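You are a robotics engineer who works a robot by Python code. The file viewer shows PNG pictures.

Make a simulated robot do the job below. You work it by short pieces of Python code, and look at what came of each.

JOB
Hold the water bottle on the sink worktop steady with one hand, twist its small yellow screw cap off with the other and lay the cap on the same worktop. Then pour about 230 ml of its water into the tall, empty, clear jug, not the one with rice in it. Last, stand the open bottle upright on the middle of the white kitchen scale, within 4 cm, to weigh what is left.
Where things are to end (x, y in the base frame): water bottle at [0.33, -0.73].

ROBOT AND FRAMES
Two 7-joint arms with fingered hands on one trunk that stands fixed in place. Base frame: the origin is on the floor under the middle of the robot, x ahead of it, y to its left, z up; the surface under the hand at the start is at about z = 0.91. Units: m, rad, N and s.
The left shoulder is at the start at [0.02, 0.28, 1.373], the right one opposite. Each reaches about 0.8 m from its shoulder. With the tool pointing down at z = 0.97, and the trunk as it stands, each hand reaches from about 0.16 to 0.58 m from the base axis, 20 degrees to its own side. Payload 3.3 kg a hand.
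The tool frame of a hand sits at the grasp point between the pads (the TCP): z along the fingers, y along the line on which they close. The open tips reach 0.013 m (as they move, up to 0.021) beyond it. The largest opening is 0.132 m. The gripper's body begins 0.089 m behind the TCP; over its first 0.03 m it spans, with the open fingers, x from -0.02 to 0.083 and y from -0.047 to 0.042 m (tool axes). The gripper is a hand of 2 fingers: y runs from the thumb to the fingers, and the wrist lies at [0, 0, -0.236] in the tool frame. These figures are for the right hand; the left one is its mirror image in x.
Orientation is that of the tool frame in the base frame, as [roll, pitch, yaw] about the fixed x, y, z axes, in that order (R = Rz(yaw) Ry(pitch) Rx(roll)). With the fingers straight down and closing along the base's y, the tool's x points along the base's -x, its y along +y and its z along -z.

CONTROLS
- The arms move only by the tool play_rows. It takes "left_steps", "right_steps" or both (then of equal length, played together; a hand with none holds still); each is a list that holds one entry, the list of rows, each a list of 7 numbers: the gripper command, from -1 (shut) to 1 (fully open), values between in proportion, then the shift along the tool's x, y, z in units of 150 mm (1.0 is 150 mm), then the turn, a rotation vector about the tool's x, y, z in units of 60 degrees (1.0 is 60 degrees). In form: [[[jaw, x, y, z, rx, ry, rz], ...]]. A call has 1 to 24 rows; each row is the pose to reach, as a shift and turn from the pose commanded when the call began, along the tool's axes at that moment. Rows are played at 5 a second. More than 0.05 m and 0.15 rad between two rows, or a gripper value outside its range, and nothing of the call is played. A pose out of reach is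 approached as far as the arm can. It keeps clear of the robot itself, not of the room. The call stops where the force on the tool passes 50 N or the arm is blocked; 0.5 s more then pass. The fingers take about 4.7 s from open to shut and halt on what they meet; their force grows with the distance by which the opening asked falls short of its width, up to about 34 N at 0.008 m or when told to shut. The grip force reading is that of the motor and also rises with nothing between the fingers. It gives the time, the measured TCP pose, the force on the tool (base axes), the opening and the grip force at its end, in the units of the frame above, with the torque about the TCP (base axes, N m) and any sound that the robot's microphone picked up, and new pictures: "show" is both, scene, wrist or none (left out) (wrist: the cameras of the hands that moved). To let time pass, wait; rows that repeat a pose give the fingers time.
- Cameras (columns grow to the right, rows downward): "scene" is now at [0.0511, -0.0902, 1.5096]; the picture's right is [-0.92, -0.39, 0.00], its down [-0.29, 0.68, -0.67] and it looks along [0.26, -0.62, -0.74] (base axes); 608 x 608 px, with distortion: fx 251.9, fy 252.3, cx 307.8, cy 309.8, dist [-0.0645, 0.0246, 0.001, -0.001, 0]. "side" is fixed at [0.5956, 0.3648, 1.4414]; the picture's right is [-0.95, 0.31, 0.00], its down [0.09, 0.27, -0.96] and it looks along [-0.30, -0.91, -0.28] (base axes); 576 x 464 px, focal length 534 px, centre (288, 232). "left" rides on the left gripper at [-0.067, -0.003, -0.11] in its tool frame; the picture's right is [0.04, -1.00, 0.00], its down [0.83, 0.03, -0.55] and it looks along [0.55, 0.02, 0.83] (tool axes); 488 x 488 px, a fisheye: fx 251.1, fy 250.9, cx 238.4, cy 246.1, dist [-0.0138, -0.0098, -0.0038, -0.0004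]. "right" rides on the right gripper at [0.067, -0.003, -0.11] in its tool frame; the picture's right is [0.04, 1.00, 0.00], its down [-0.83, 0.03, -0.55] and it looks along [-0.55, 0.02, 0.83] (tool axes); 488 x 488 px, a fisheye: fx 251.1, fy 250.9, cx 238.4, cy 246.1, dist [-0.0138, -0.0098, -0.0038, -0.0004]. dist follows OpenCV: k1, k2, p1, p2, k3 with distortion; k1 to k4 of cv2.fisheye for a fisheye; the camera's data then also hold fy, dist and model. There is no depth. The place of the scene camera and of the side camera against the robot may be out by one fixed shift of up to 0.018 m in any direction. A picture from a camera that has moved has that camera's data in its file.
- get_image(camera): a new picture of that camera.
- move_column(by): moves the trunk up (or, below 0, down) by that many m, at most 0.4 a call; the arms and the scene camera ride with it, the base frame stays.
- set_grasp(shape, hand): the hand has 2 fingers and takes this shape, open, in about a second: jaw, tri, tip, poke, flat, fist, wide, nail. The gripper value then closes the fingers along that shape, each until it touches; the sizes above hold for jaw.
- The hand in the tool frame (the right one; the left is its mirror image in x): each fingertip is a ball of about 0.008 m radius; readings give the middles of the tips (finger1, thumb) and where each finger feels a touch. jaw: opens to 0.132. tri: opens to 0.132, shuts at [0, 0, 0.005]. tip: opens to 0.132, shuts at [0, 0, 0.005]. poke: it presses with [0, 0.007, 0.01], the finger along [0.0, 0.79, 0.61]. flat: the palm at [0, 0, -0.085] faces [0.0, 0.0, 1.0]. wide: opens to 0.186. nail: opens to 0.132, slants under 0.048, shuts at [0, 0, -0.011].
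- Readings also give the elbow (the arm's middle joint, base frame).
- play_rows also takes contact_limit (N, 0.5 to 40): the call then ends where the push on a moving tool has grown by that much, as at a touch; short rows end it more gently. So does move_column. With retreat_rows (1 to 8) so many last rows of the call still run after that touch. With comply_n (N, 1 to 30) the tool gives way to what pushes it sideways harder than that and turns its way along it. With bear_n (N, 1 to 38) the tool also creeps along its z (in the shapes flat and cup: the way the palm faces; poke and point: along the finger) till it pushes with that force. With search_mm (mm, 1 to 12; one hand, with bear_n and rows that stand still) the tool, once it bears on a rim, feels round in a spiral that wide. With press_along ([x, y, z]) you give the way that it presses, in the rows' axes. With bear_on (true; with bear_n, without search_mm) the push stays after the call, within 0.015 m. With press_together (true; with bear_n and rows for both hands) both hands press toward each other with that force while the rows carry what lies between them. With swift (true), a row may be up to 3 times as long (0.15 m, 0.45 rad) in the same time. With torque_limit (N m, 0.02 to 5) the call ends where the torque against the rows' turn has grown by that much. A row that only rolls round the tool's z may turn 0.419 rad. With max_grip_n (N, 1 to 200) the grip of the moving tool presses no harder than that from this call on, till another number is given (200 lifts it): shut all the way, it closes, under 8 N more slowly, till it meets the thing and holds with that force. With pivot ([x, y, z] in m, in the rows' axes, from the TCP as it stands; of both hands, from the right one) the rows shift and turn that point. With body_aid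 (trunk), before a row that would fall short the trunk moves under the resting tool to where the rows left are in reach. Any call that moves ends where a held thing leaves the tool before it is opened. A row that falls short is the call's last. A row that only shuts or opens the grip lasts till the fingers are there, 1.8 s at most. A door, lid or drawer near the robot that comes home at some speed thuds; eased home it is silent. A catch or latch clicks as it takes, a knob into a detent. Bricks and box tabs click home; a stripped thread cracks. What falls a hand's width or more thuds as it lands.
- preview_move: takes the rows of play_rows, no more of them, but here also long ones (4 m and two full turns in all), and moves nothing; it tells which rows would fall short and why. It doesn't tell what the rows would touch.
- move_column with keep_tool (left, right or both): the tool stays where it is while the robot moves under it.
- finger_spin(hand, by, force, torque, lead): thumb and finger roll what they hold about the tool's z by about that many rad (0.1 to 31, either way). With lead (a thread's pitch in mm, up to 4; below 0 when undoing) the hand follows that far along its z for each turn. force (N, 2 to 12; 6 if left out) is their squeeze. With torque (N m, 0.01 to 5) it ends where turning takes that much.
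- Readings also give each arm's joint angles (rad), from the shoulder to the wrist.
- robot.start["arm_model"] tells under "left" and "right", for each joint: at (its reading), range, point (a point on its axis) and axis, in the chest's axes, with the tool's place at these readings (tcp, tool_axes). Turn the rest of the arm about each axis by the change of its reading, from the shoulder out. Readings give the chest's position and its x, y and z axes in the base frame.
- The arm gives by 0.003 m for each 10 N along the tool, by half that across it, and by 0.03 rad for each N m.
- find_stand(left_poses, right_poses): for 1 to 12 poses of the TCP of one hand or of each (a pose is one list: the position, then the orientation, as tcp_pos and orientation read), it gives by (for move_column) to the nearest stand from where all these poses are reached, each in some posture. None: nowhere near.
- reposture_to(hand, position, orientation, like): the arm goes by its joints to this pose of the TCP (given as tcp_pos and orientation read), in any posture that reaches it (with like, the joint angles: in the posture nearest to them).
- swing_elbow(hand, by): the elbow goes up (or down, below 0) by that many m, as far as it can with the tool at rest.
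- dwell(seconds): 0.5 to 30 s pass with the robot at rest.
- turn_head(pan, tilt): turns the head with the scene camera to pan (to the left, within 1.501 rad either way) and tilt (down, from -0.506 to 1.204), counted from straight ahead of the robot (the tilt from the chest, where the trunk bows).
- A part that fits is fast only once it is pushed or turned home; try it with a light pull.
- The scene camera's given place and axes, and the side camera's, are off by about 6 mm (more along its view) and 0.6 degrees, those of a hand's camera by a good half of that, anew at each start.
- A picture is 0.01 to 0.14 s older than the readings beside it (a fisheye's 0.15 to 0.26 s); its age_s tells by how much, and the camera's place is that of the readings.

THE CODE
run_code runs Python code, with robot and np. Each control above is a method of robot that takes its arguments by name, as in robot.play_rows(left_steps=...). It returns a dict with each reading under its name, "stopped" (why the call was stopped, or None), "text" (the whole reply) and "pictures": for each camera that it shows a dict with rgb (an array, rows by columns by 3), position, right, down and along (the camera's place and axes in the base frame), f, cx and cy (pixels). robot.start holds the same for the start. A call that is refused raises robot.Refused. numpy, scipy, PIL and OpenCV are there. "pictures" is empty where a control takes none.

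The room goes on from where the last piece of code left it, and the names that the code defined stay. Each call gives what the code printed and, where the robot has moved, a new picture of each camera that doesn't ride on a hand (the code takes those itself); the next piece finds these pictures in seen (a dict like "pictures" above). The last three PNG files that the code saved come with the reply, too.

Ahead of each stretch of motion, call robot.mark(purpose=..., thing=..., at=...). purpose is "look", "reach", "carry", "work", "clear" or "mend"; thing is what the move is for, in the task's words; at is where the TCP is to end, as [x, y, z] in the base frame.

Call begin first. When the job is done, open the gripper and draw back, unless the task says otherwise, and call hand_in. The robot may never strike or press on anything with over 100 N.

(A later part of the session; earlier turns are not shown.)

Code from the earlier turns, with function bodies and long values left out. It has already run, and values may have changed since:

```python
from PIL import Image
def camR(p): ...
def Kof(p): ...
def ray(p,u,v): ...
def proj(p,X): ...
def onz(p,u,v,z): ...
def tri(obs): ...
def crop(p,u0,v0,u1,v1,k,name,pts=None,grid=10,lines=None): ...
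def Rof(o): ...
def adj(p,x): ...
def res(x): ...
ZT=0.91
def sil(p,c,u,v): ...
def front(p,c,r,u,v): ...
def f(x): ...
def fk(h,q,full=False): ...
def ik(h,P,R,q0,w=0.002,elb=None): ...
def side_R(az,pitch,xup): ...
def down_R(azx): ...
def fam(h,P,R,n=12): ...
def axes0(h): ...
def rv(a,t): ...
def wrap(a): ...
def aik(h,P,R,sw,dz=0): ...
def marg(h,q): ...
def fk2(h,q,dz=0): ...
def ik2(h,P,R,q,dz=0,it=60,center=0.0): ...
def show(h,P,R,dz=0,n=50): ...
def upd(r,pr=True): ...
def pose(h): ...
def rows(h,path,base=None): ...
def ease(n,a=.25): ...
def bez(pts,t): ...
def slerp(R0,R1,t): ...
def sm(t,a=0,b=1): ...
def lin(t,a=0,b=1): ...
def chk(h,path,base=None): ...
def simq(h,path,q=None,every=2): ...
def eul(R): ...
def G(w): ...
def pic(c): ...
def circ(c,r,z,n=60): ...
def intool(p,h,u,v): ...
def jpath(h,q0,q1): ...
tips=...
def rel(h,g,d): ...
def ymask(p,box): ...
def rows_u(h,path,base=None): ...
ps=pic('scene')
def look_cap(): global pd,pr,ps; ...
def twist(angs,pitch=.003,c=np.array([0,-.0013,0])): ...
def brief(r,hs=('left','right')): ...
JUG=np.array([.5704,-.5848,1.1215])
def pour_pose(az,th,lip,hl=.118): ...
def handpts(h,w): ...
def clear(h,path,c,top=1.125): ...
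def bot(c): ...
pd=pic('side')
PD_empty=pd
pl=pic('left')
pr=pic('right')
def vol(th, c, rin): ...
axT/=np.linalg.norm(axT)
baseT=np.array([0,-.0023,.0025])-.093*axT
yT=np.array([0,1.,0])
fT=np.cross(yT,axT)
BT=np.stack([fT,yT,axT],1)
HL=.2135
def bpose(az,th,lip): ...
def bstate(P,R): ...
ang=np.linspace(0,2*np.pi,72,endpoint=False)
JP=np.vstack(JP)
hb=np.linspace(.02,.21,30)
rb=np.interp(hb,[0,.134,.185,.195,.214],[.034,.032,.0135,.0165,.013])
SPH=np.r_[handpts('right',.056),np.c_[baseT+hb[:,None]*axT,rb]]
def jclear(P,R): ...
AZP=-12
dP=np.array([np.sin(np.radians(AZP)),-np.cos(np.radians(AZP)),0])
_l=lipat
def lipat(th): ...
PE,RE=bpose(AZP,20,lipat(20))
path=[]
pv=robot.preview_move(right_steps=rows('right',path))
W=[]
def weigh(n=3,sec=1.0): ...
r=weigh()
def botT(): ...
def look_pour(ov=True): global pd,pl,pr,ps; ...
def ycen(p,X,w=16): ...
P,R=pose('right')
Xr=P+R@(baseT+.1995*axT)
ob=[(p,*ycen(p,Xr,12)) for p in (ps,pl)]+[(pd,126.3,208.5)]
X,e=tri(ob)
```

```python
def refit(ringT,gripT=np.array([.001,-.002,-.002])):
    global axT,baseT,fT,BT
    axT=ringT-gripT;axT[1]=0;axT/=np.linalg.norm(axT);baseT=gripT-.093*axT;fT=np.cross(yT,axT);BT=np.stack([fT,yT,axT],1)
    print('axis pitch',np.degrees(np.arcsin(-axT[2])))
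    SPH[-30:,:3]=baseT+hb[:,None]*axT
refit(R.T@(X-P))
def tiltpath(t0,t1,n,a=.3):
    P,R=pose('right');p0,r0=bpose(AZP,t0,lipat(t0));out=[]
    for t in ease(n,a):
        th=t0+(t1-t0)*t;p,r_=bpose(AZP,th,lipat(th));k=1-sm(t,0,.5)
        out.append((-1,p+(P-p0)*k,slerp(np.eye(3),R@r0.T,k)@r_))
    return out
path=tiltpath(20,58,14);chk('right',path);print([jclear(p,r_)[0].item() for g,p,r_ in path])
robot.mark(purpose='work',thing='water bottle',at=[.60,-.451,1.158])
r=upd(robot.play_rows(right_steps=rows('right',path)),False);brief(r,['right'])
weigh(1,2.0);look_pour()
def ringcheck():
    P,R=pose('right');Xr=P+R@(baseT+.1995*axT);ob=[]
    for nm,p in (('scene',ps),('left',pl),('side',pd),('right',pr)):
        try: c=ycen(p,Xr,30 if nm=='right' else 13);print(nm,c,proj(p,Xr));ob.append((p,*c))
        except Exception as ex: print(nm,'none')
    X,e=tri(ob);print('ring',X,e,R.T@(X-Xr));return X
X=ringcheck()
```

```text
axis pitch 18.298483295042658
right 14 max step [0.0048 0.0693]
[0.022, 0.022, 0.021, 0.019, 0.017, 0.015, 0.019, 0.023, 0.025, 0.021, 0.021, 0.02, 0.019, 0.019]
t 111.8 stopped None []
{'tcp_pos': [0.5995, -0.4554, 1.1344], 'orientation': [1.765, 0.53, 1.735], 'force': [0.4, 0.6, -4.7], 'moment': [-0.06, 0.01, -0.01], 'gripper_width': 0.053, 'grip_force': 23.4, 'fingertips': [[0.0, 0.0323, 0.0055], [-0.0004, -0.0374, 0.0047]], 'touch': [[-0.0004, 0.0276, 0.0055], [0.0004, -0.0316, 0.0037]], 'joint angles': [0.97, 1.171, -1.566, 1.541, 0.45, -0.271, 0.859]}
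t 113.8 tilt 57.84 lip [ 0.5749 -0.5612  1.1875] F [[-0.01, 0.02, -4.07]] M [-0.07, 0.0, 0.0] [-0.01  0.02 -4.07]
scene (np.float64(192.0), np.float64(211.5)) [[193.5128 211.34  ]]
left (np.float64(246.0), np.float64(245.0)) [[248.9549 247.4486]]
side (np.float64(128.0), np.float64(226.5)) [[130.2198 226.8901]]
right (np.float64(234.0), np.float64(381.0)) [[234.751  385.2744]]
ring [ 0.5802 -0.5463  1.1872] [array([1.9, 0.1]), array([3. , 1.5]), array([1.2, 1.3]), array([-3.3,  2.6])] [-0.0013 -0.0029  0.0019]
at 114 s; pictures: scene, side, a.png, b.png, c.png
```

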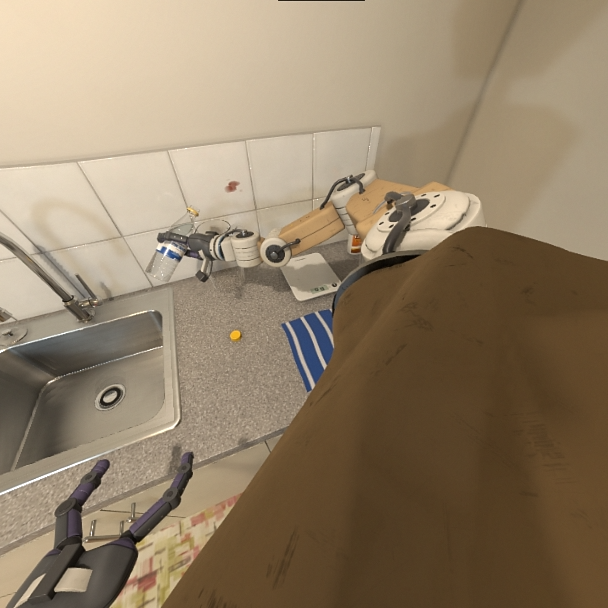

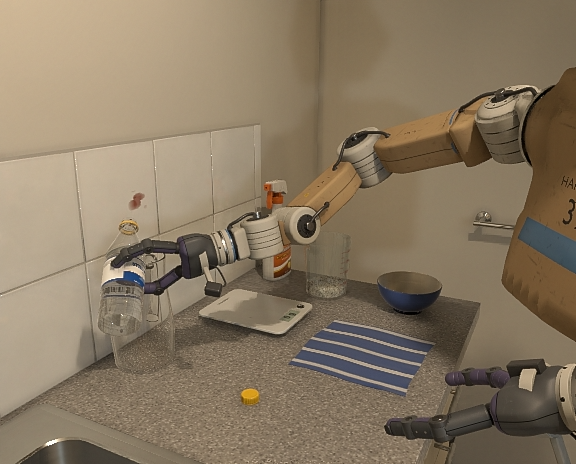

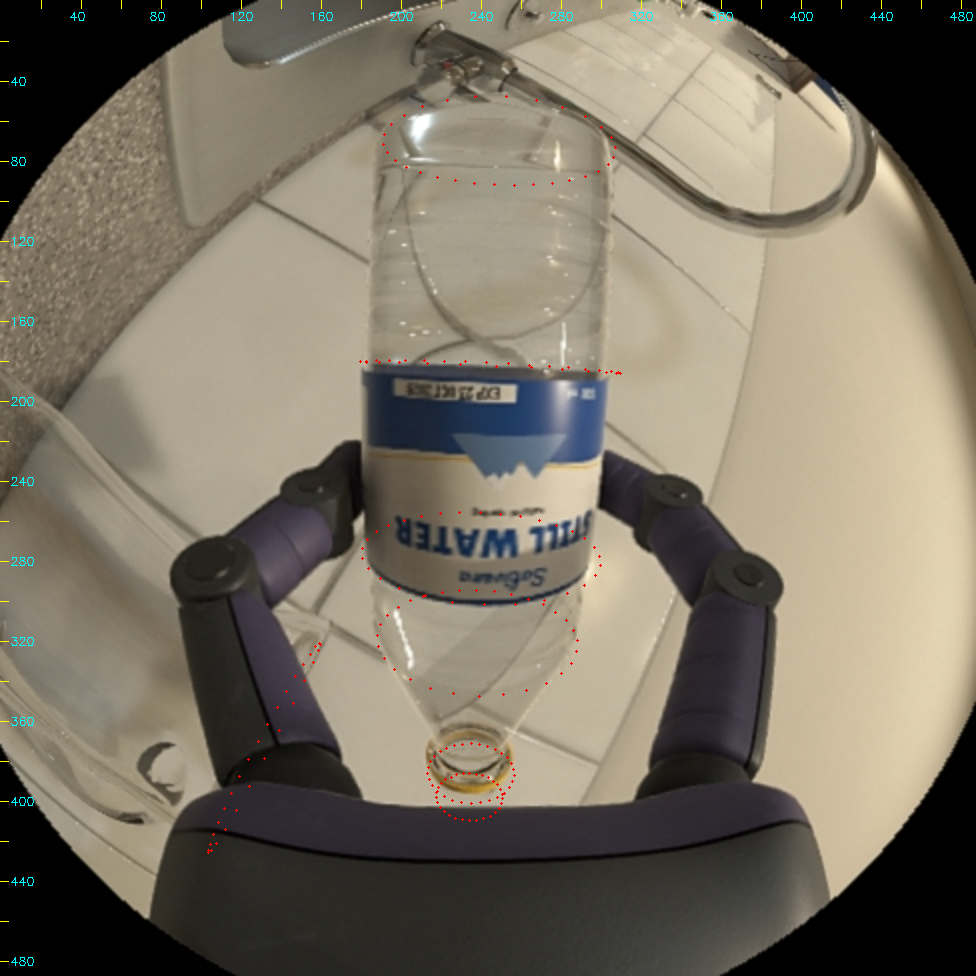

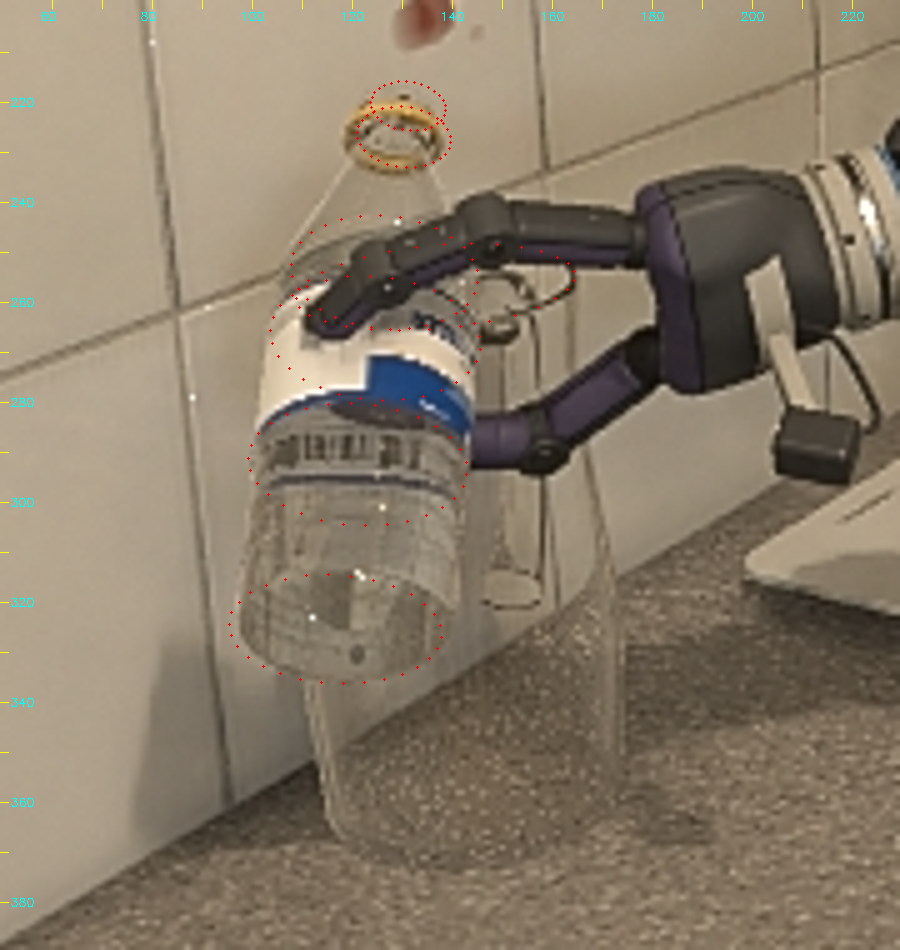

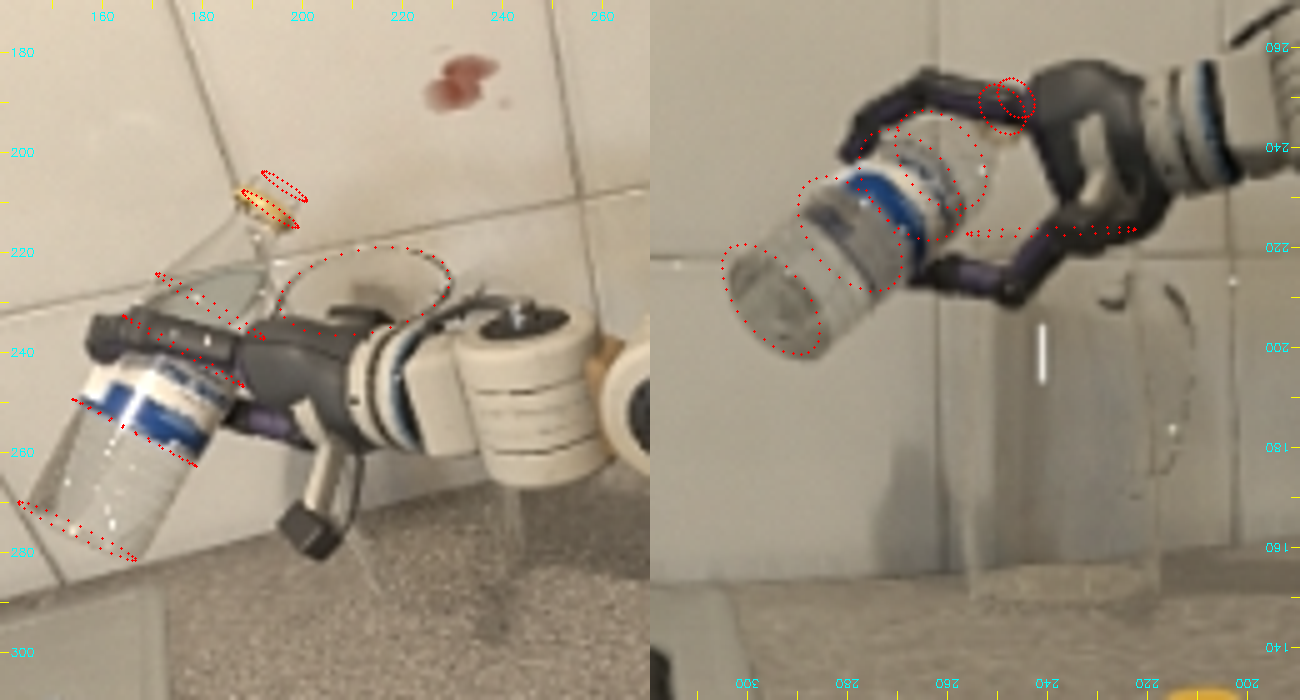

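```python
P,R=pose('right');refit(baseT+.1995*axT+np.array([0,0,.003]),np.array([.001,-.0025,-.001]))
def tiltlist(t0,ths,corr=True):
    P,R=pose('right');p0,r0=bpose(AZP,t0,lipat(t0));out=[]
    for i,th in enumerate(ths):
        p,r_=bpose(AZP,th,lipat(th));k=(1-sm((i+1)/len(ths),0,.4)) if corr else 1
        out.append((-1,p+(P-p0)*k,slerp(np.eye(3),R@r0.T,k)@r_))
    return out
ths=[58.8,61,64,67,70,72.3,74,75.2,76.1,76.9,77.6,78.3,79,79.6,80.1,80.6,81]
path=tiltlist(58,ths);print([jclear(p,r_)[0].item() for g,p,r_ in path])
r=upd(robot.play_rows(right_steps=rows('right',path)),False);brief(r,['right'])
look_pour(False)
weigh(2,1.0)
```

```text
axis pitch 17.270965470000966
[0.018, 0.017, 0.016, 0.016, 0.016, 0.016, 0.016, 0.016, 0.016, 0.016, 0.016, 0.016, 0.016, 0.016, 0.016, 0.016, 0.016]
t 117.8 stopped None []
{'tcp_pos': [0.6003, -0.4505, 1.1485], 'orientation': [1.616, 0.148, 1.67], 'force': [-0.4, -0.2, -3.4], 'moment': [-0.07, 0.02, 0.0], 'gripper_width': 0.053, 'grip_force': 24.3, 'fingertips': [[0.0, 0.0323, 0.0055], [-0.0004, -0.0374, 0.0047]], 'touch': [[0.0002, 0.0274, 0.0051], [0.0007, -0.0326, 0.0044]], 'joint angles': [0.85, 1.131, -1.473, 1.489, 0.595, -0.182, 1.185]}
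t 120.8 tilt 81.14 lip [ 0.5745 -0.5682  1.1537] F [[-0.22, -0.05, -3.8], [-0.07, 0.06, -3.63]] M [-0.07, 0.0, 0.04] [-0.145  0.005 -3.715]
at 121 s; pictures: scene, side, a.png, b.png, c.png
```

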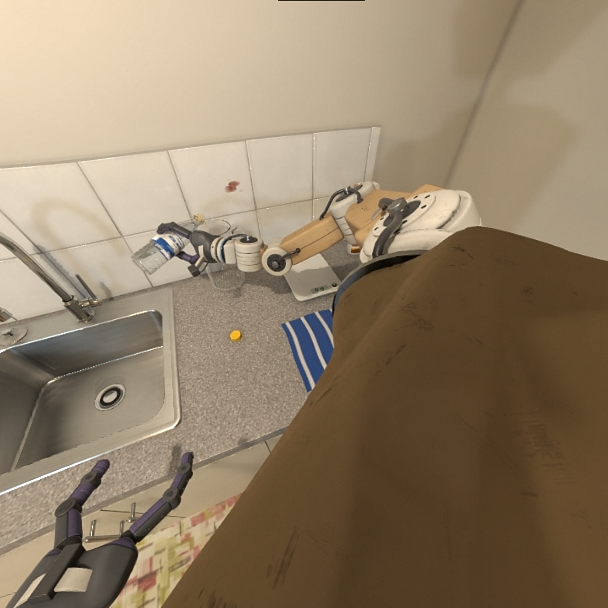

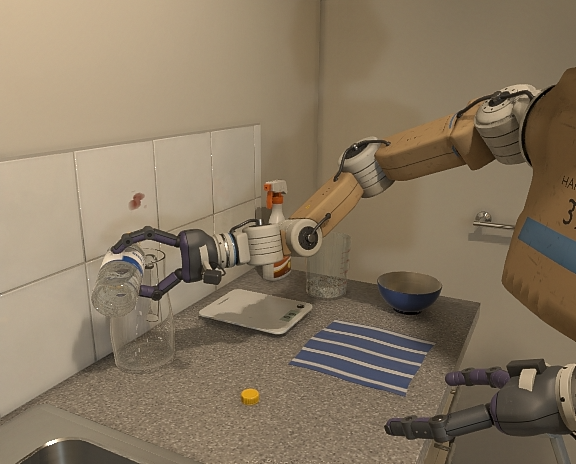

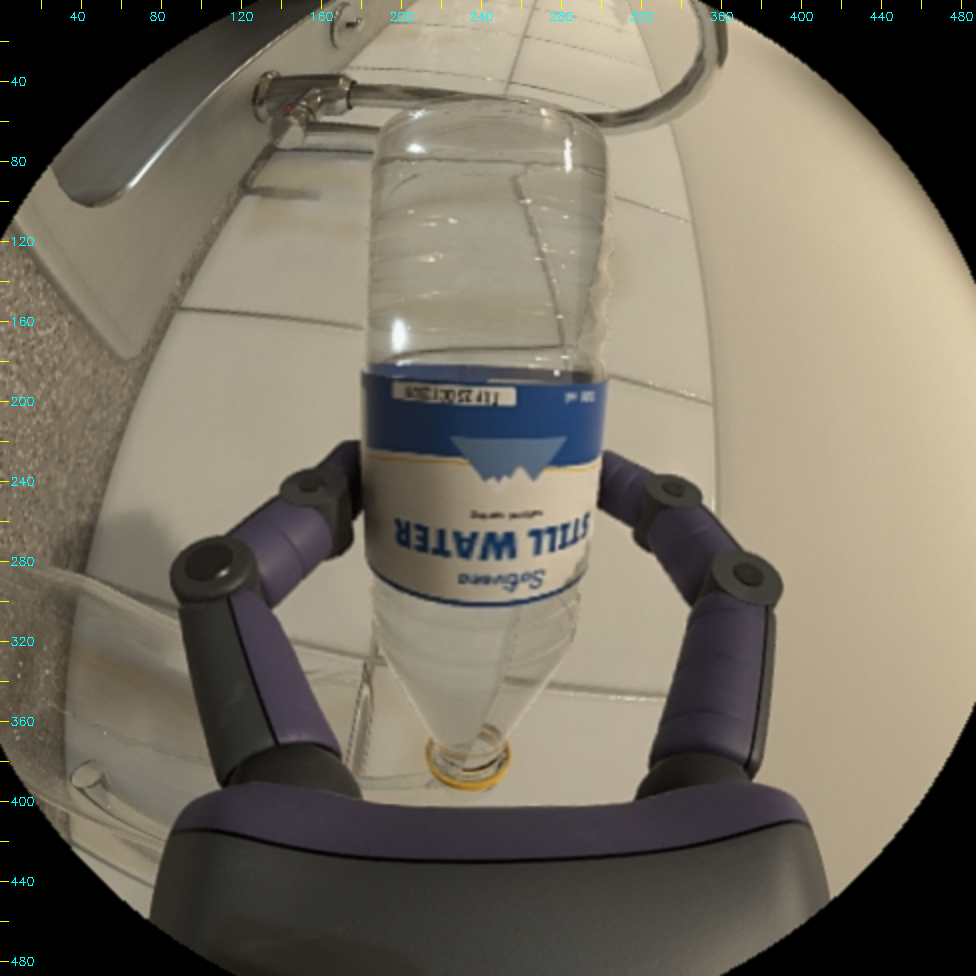

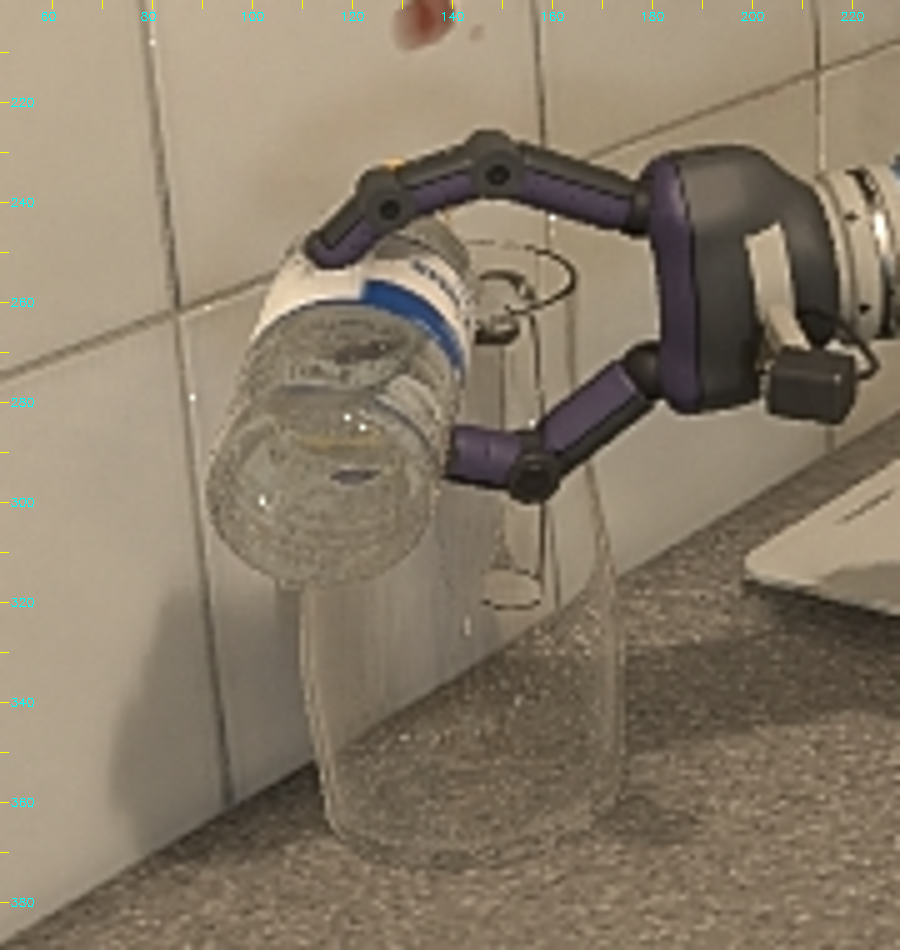

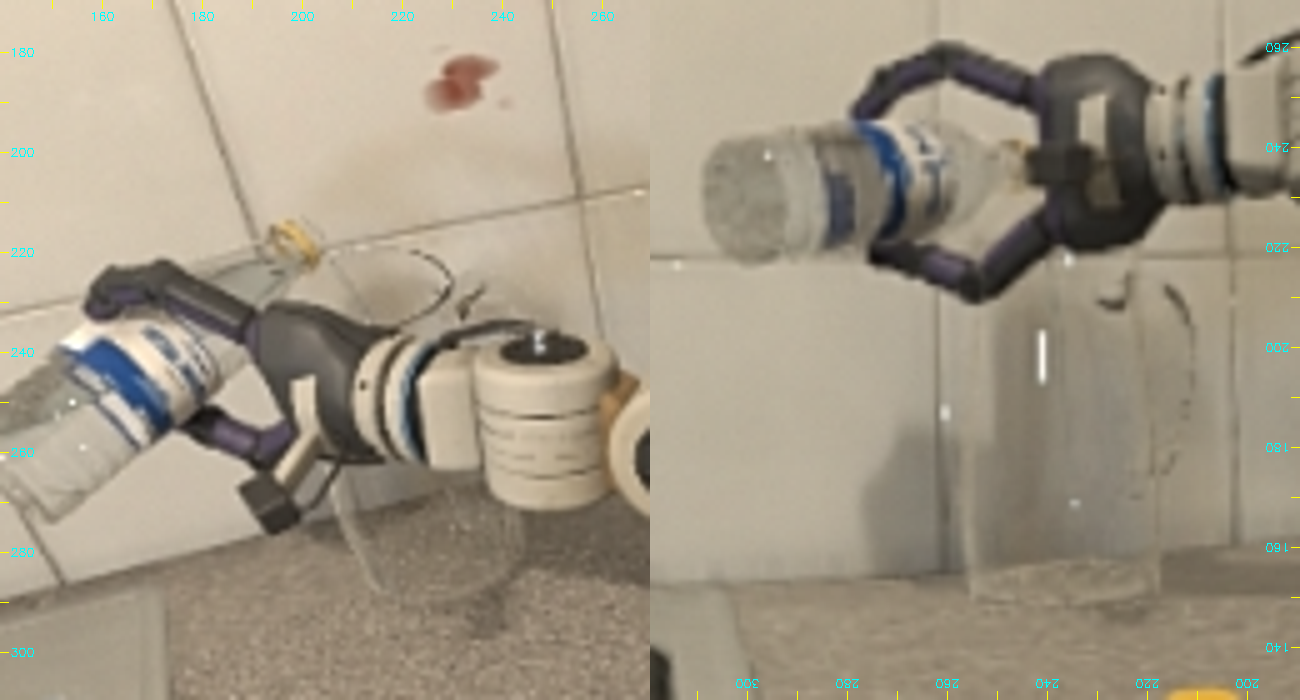

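```python
def look_w():
    global pr,pd,ps,pl
    pr=pic('right');pd=pic('side');ps=pic('scene');pl=pic('left')
    crop(pr,150,280,310,410,7,'a.png')
    a=crop(pd,100,310,185,385,8,None,grid=5);b=crop(PD_empty,100,310,185,385,8,None,grid=5);Image.fromarray(np.hstack([a,b])).save('b.png')
    a=crop(ps,130,200,260,300,6,None);b=crop(pl,210,135,270,195,10,None,grid=5);Image.fromarray(np.hstack([a,b])).save('c.png')
look_w()
```

```text
at 123 s; pictures: a.png, b.png, c.png
```

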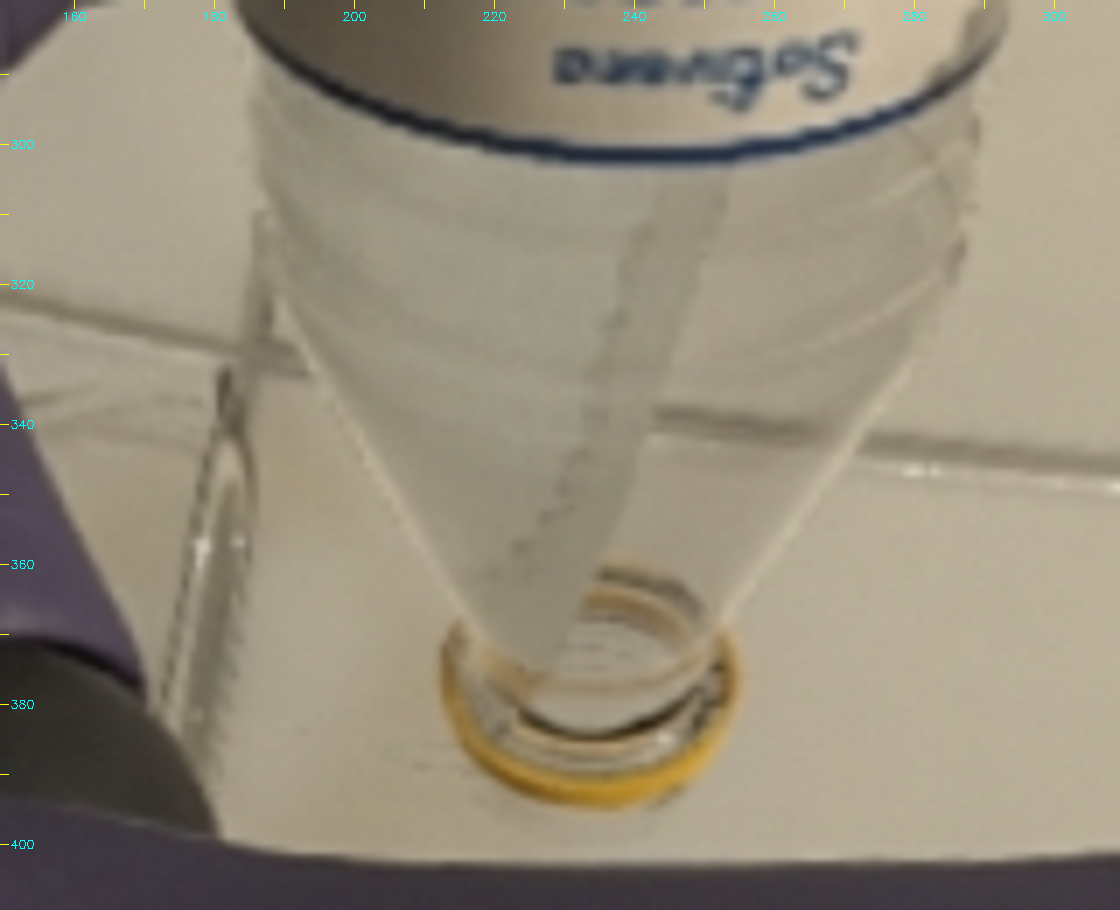

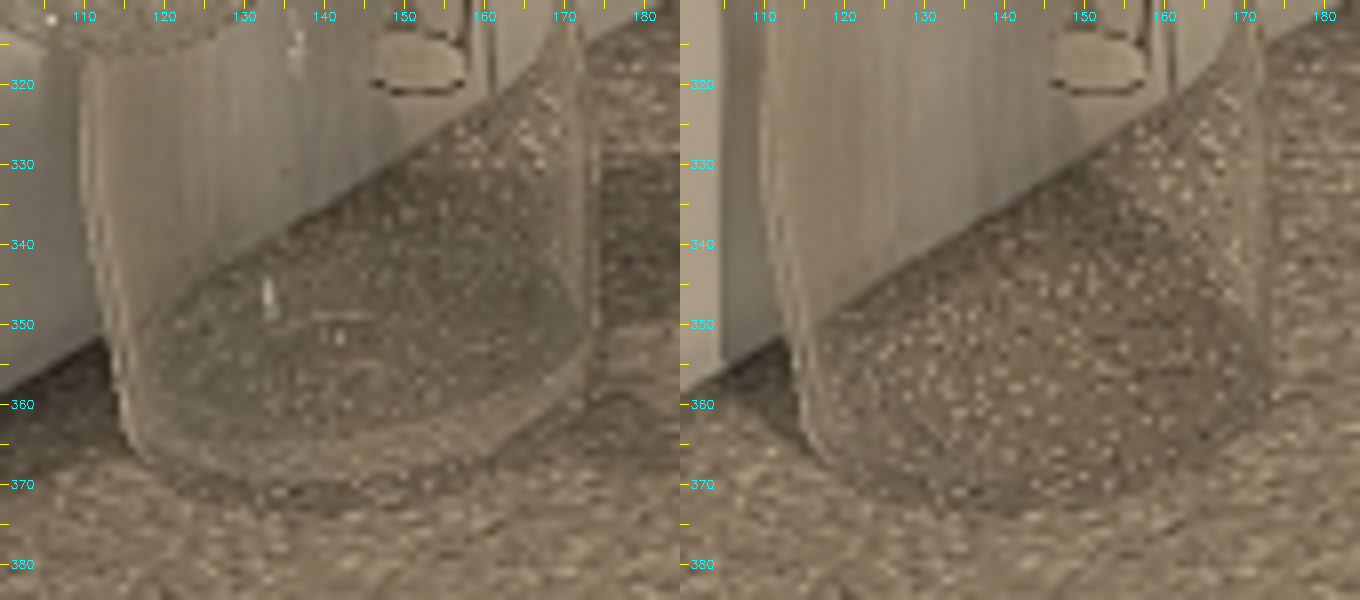

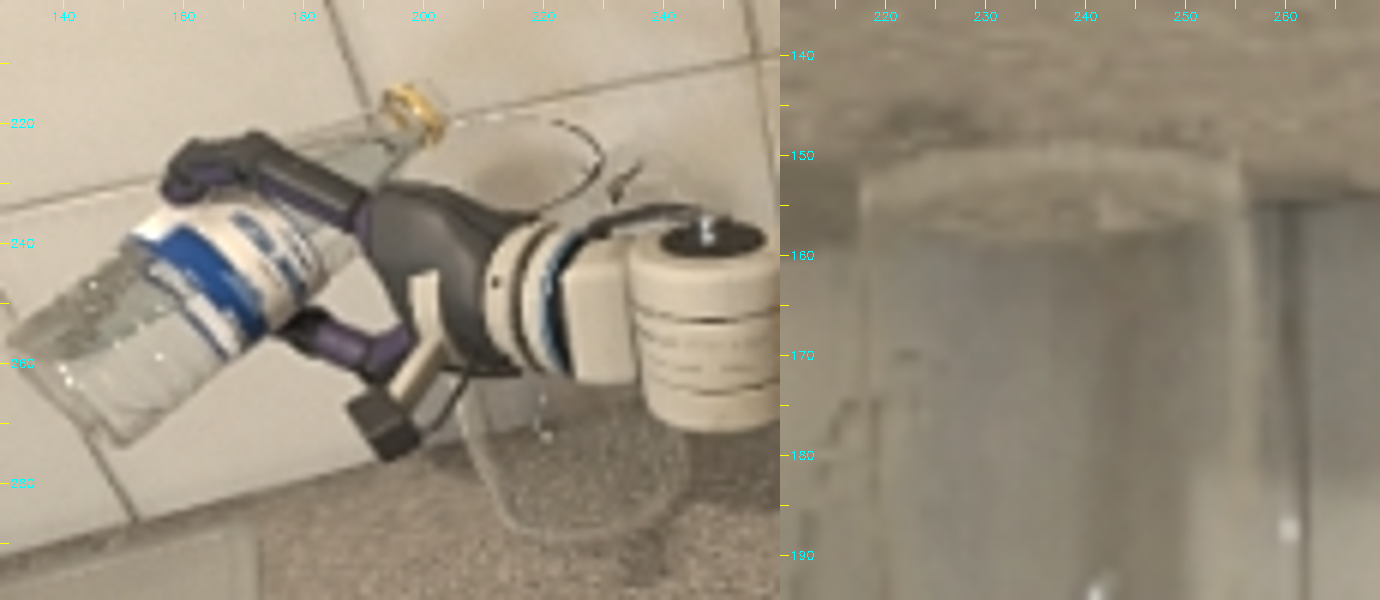

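```python
def tiltrel(t0,ths):
    b=bpose(AZP,t0,lipat(t0));return rows('right',[(-1,*bpose(AZP,th,lipat(th))) for th in ths],b)
r=upd(robot.play_rows(right_steps=tiltrel(81,81+5*ease(18,.15))),False)
weigh(7,1.0)
look_w()
for v in (374,369.5,364): print(v,front(pd,JUG[:2],.053,140,v))
for a,b in [((115,360),(174,355)),((112,345),(174,340)),((109.5,325),(173,320)),((117,357),(172.5,350))]: print(sil(pd,JUG[:2],*a),sil(pd,JUG[:2],*b))
```

```text
t 136.9 tilt 86.15 lip [ 0.5734 -0.5693  1.1518] F [[0.08, 0.15, -3.18], [0.04, -0.08, -2.85], [0.3, -0.22, -2.59], [-0.24, -0.28, -2.48], [-0.11, -0.17, -2.56], [-0.06, -0.2, -2.58], [-0.04, -0.53, -2.52]] M [-0.02, 0.02, -0.01] [-0.0043 -0.19   -2.68  ]
374 [ 0.5836 -0.5335  0.9109]
369.5 [ 0.5829 -0.5333  0.9202]
364 [ 0.5821 -0.5331  0.9315]
(np.float64(0.05553254533971206), np.float64(0.9202721917548974)) (np.float64(-0.05443878679759186), np.float64(0.9133369695679364))
(np.float64(0.05816707613980177), np.float64(0.9524658999539365)) (np.float64(-0.0563030693983619), np.float64(0.9457111380964112))
(np.float64(0.058986285886707866), np.float64(0.9939063322360264)) (np.float64(-0.05687051068896566), np.float64(0.9881974539040725))
(np.float64(0.05142269447683438), np.float64(0.9257402657130926)) (np.float64(-0.052213817581888367), np.float64(0.9244639288541807))
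at 137 s; pictures: scene, side, a.png, b.png, c.png
```

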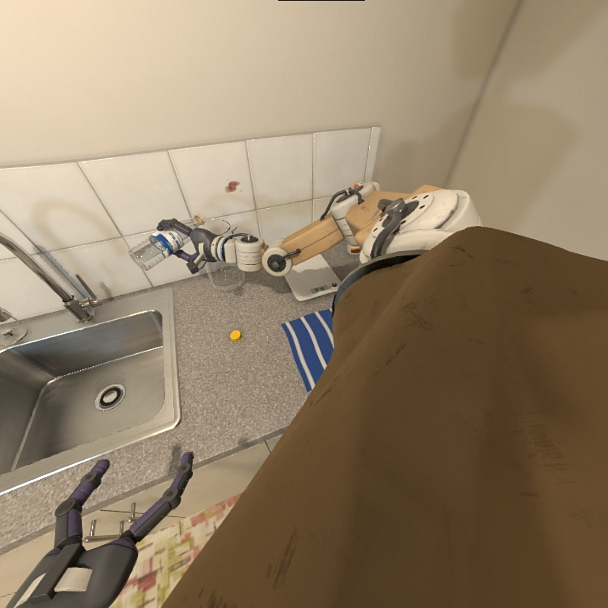

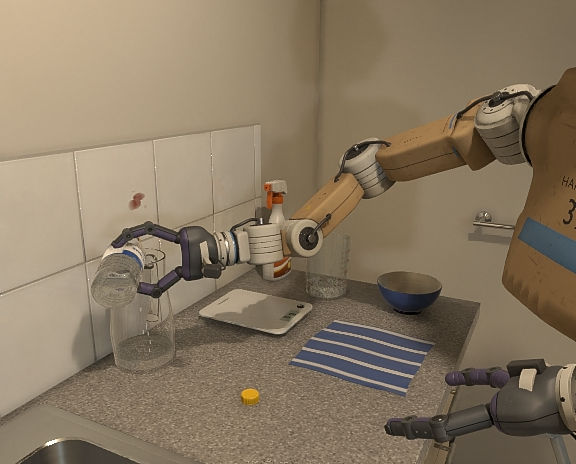

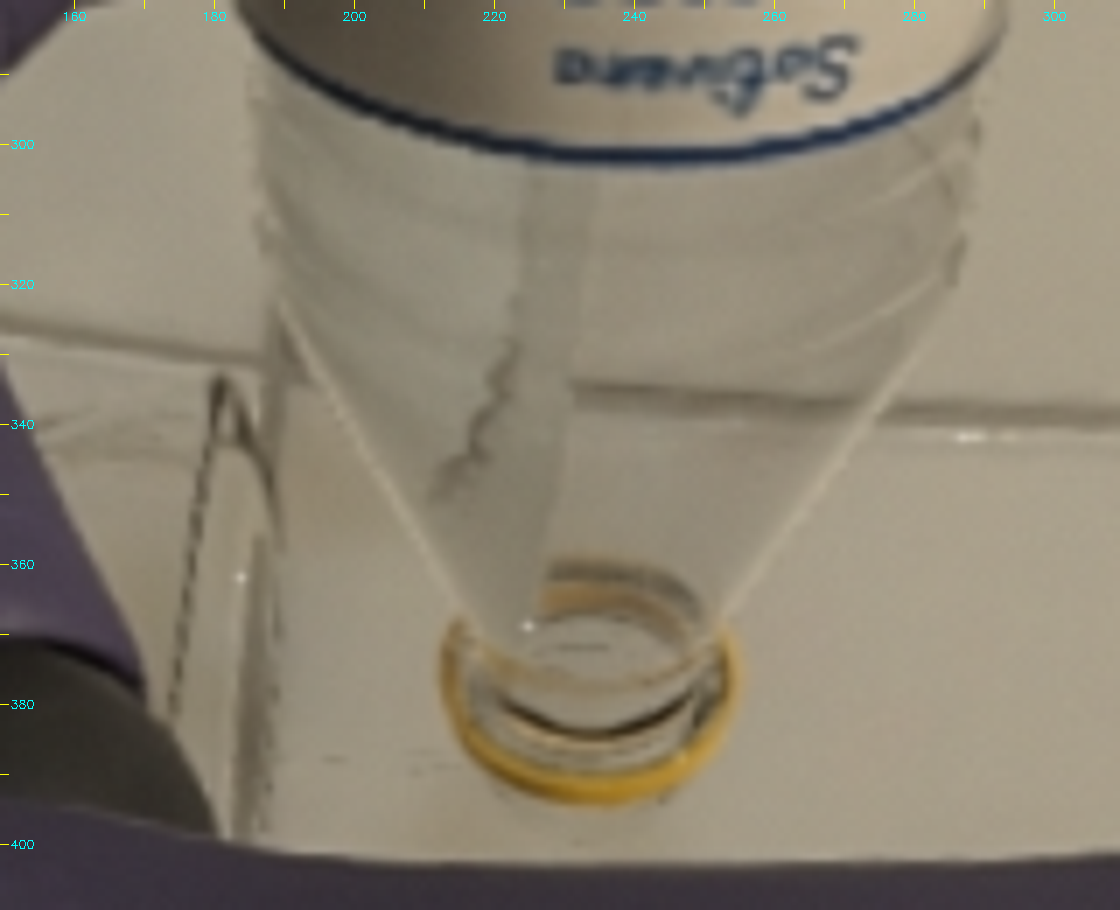

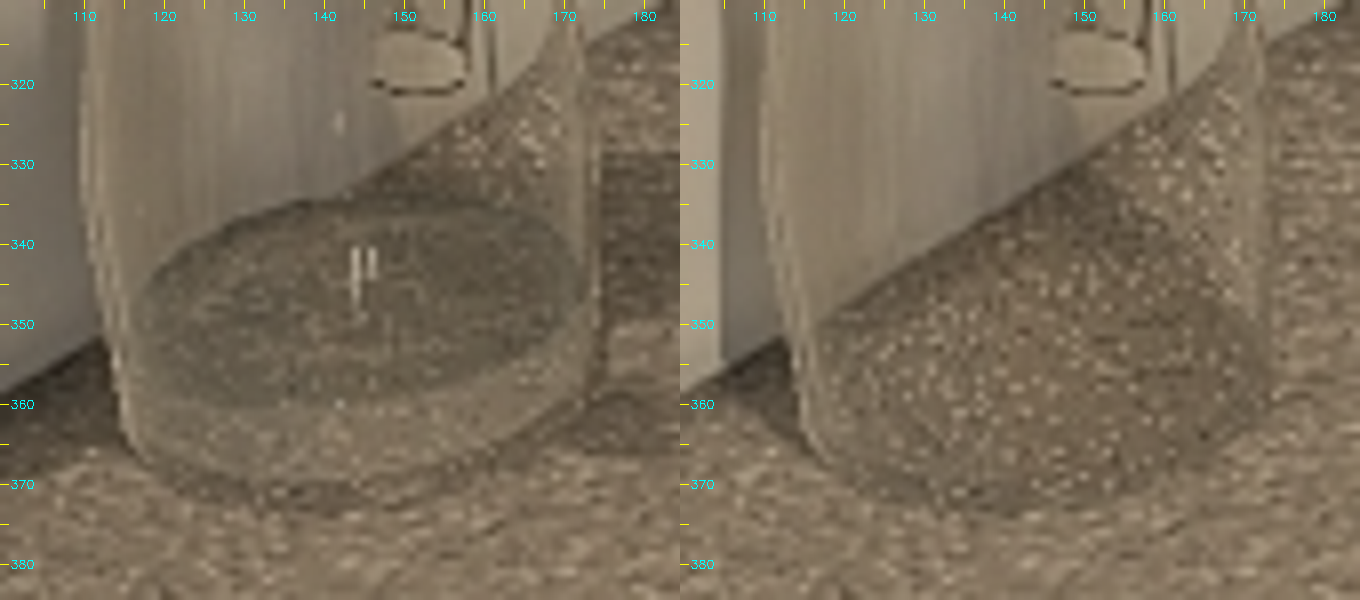

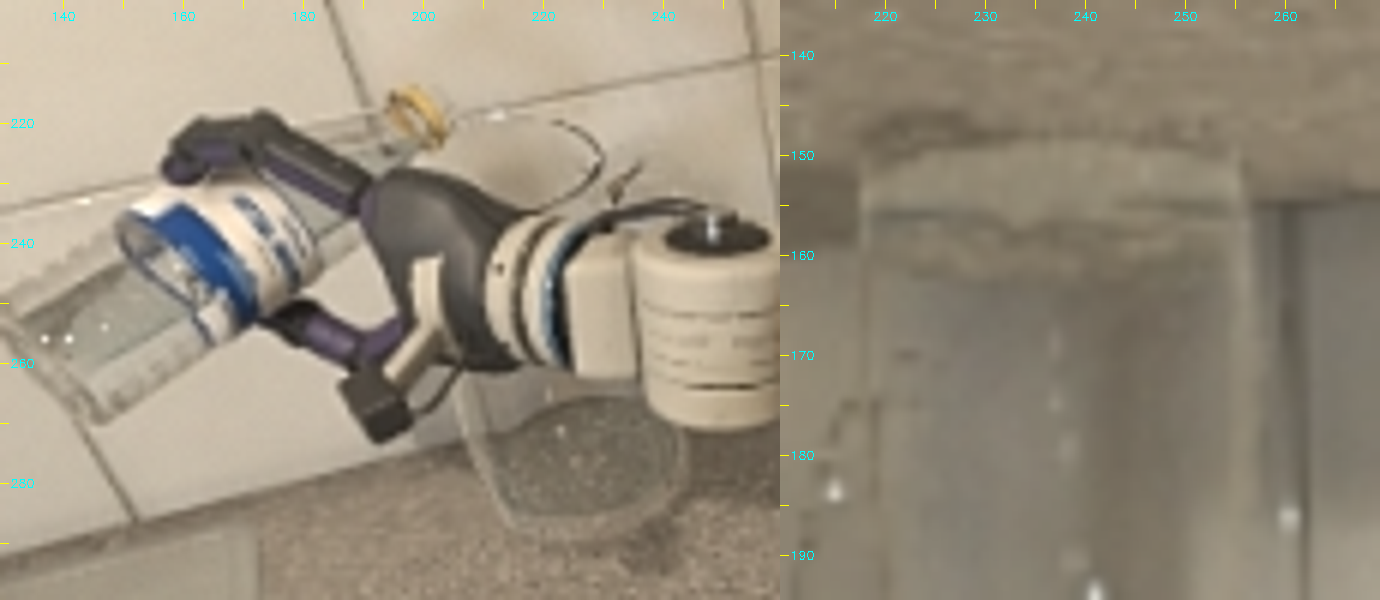

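```python
r=upd(robot.play_rows(right_steps=tiltrel(86,86+2.6*ease(9,.2))),False)
weigh(6,1.0)
look_w()
```

```text
t 147.8 tilt 88.51 lip [ 0.5736 -0.5694  1.1486] F [[0.13, 0.01, -2.07], [-0.13, 0.03, -2.22], [-0.12, 0.02, -2.29], [-0.03, 0.17, -2.24], [0.08, 0.17, -1.97], [0.1, -0.07, -1.95]] M [-0.01, -0.03, 0.02] [ 0.005   0.055  -2.1233]
at 148 s; pictures: scene, side, a.png, b.png, c.png
```

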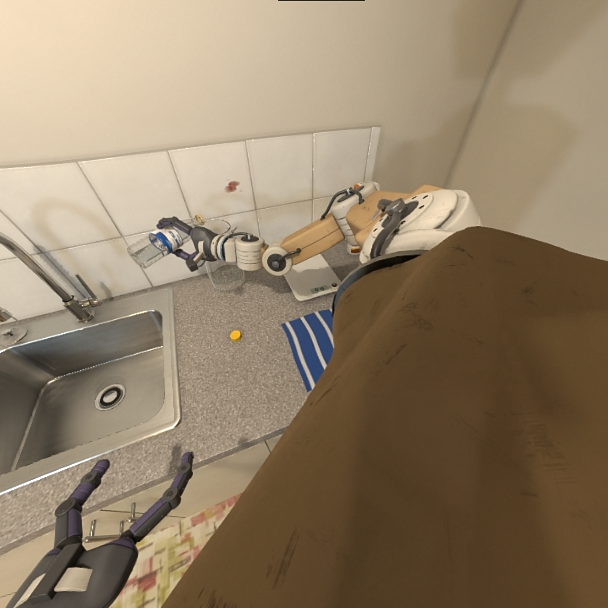

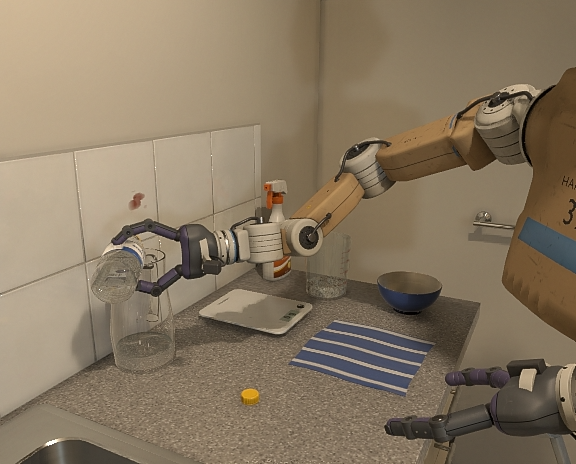

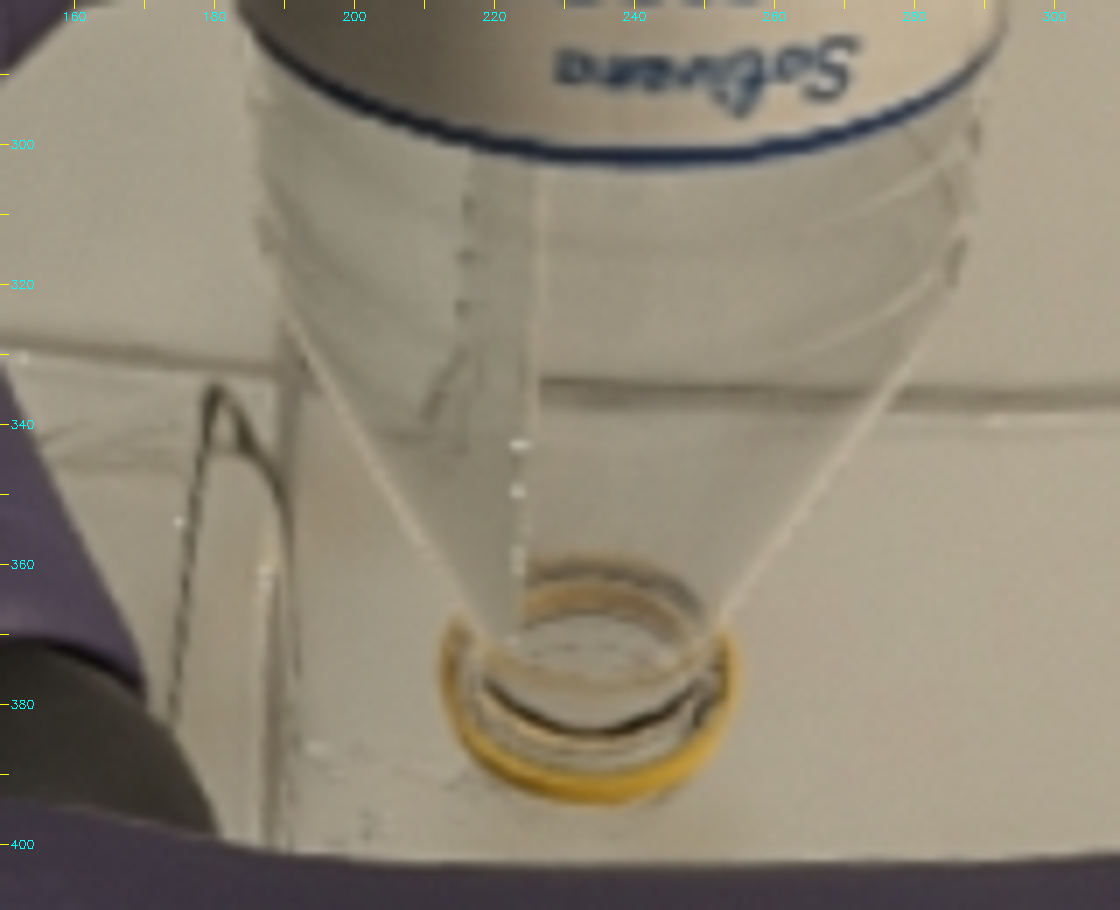

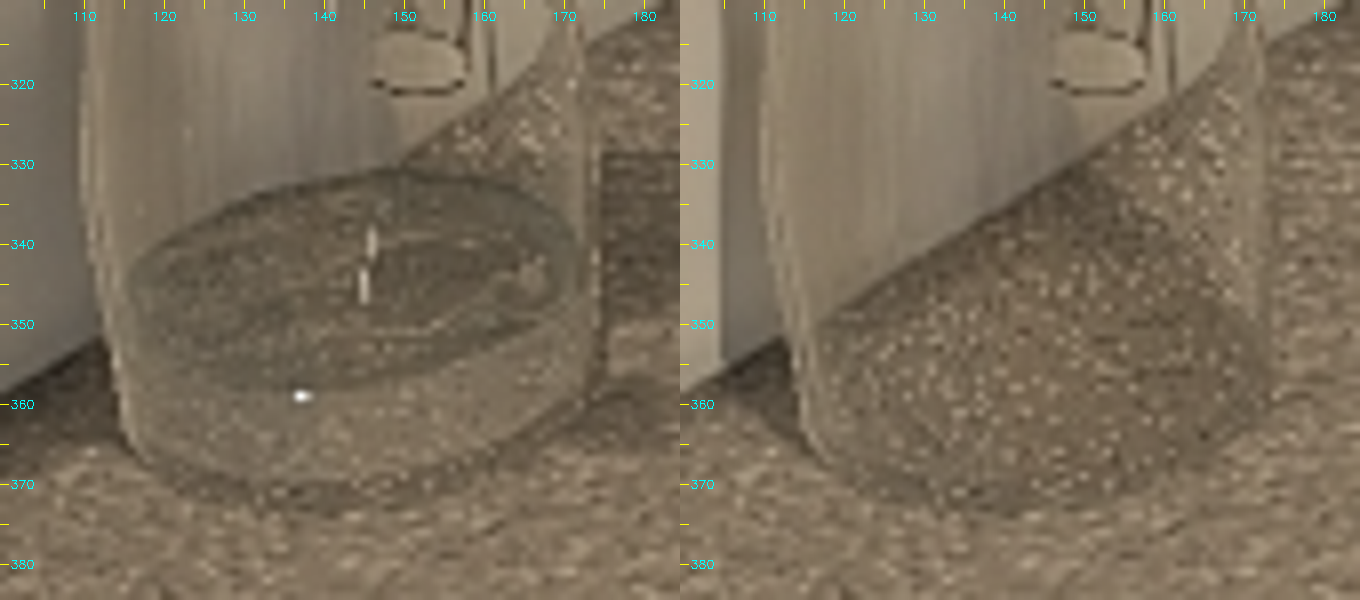

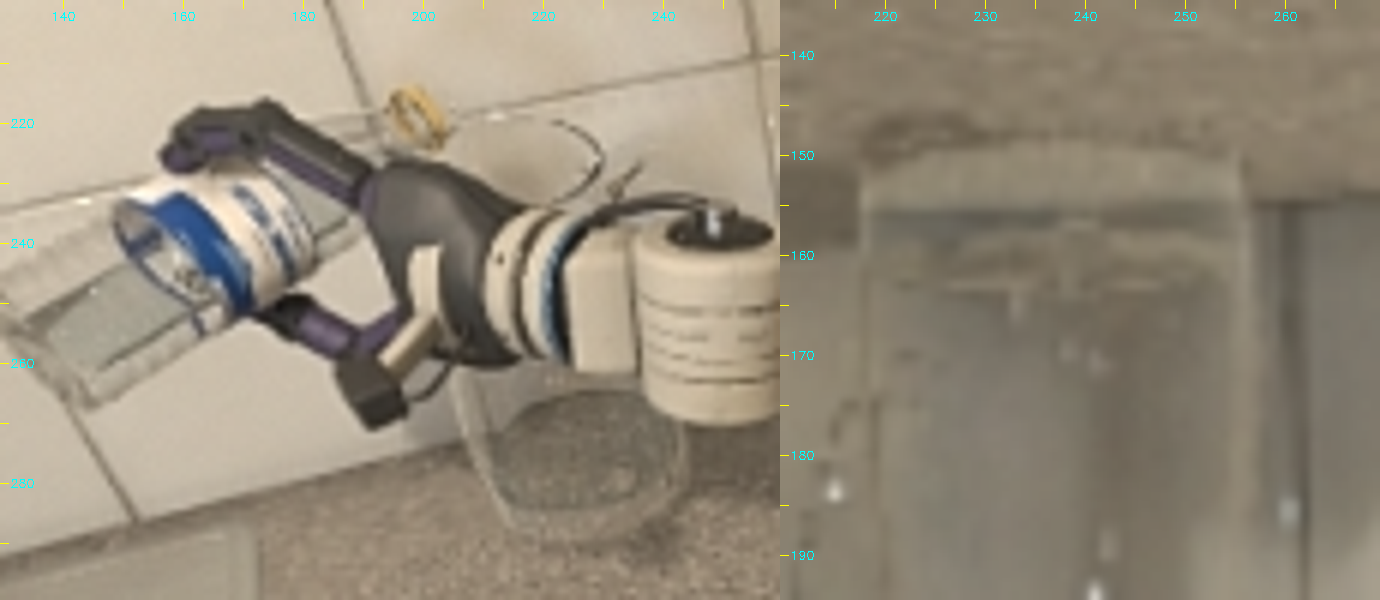

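```python
weigh(1,3.0)
b=bpose(AZP,88.6,lipat(88.6));path=[]
for t in ease(24,.25):
    th=88.6*(1-t);p,r_=bpose(AZP,th,lipat(th))
    path.append((-1,p+np.array([-.05*sm(t,.6,1.2),.035*sm(t,.35,1.0),0]),r_))
chk('right',path,b);print([jclear(p,r_)[0].item() for g,p,r_ in path])
r=upd(robot.play_rows(right_steps=rows('right',path,b)),False);brief(r,['right'])
weigh(1,3.0)
look_w()
crop(pr,140,30,350,410,3,'a.png')
a=crop(pd,90,200,230,390,6,'c.png',pts=proj(pd,botT()[::2]))
```

```text
t 153.5 tilt 88.51 lip [ 0.5736 -0.5694  1.1487] F [[0.07, 0.02, -2.1]] M [0.0, 0.03, 0.01] [ 0.07  0.02 -2.1 ]
right 24 max step [0.01   0.0859]
[0.017, 0.017, 0.017, 0.016, 0.016, 0.016, 0.016, 0.016, 0.019, 0.021, 0.024, 0.029, 0.028, 0.028, 0.034, 0.041, 0.048, 0.056, 0.064, 0.069, 0.073, 0.076, 0.077, 0.078]
t 158.6 stopped None []
{'tcp_pos': [0.5669, -0.4049, 1.1296], 'orientation': [3.135, 1.267, 2.931], 'force': [-0.9, 0.3, -2.1], 'moment': [0.01, 0.0, -0.02], 'gripper_width': 0.053, 'grip_force': 23.6, 'fingertips': [[0.0, 0.0323, 0.0055], [-0.0004, -0.0374, 0.0047]], 'touch': [[0.0007, 0.0285, 0.0052], [0.0001, -0.032, 0.0034]], 'joint angles': [1.117, 1.091, -1.726, 1.888, 0.478, -0.962, -0.209]}
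t 161.6 tilt 0.18 lip [ 0.5632 -0.4185  1.2496] F [[0.01, -0.17, -1.95]] M [-0.04, 0.0, -0.01] [ 0.01 -0.17 -1.95]
at 162 s; pictures: scene, side, b.png, a.png, c.png
```

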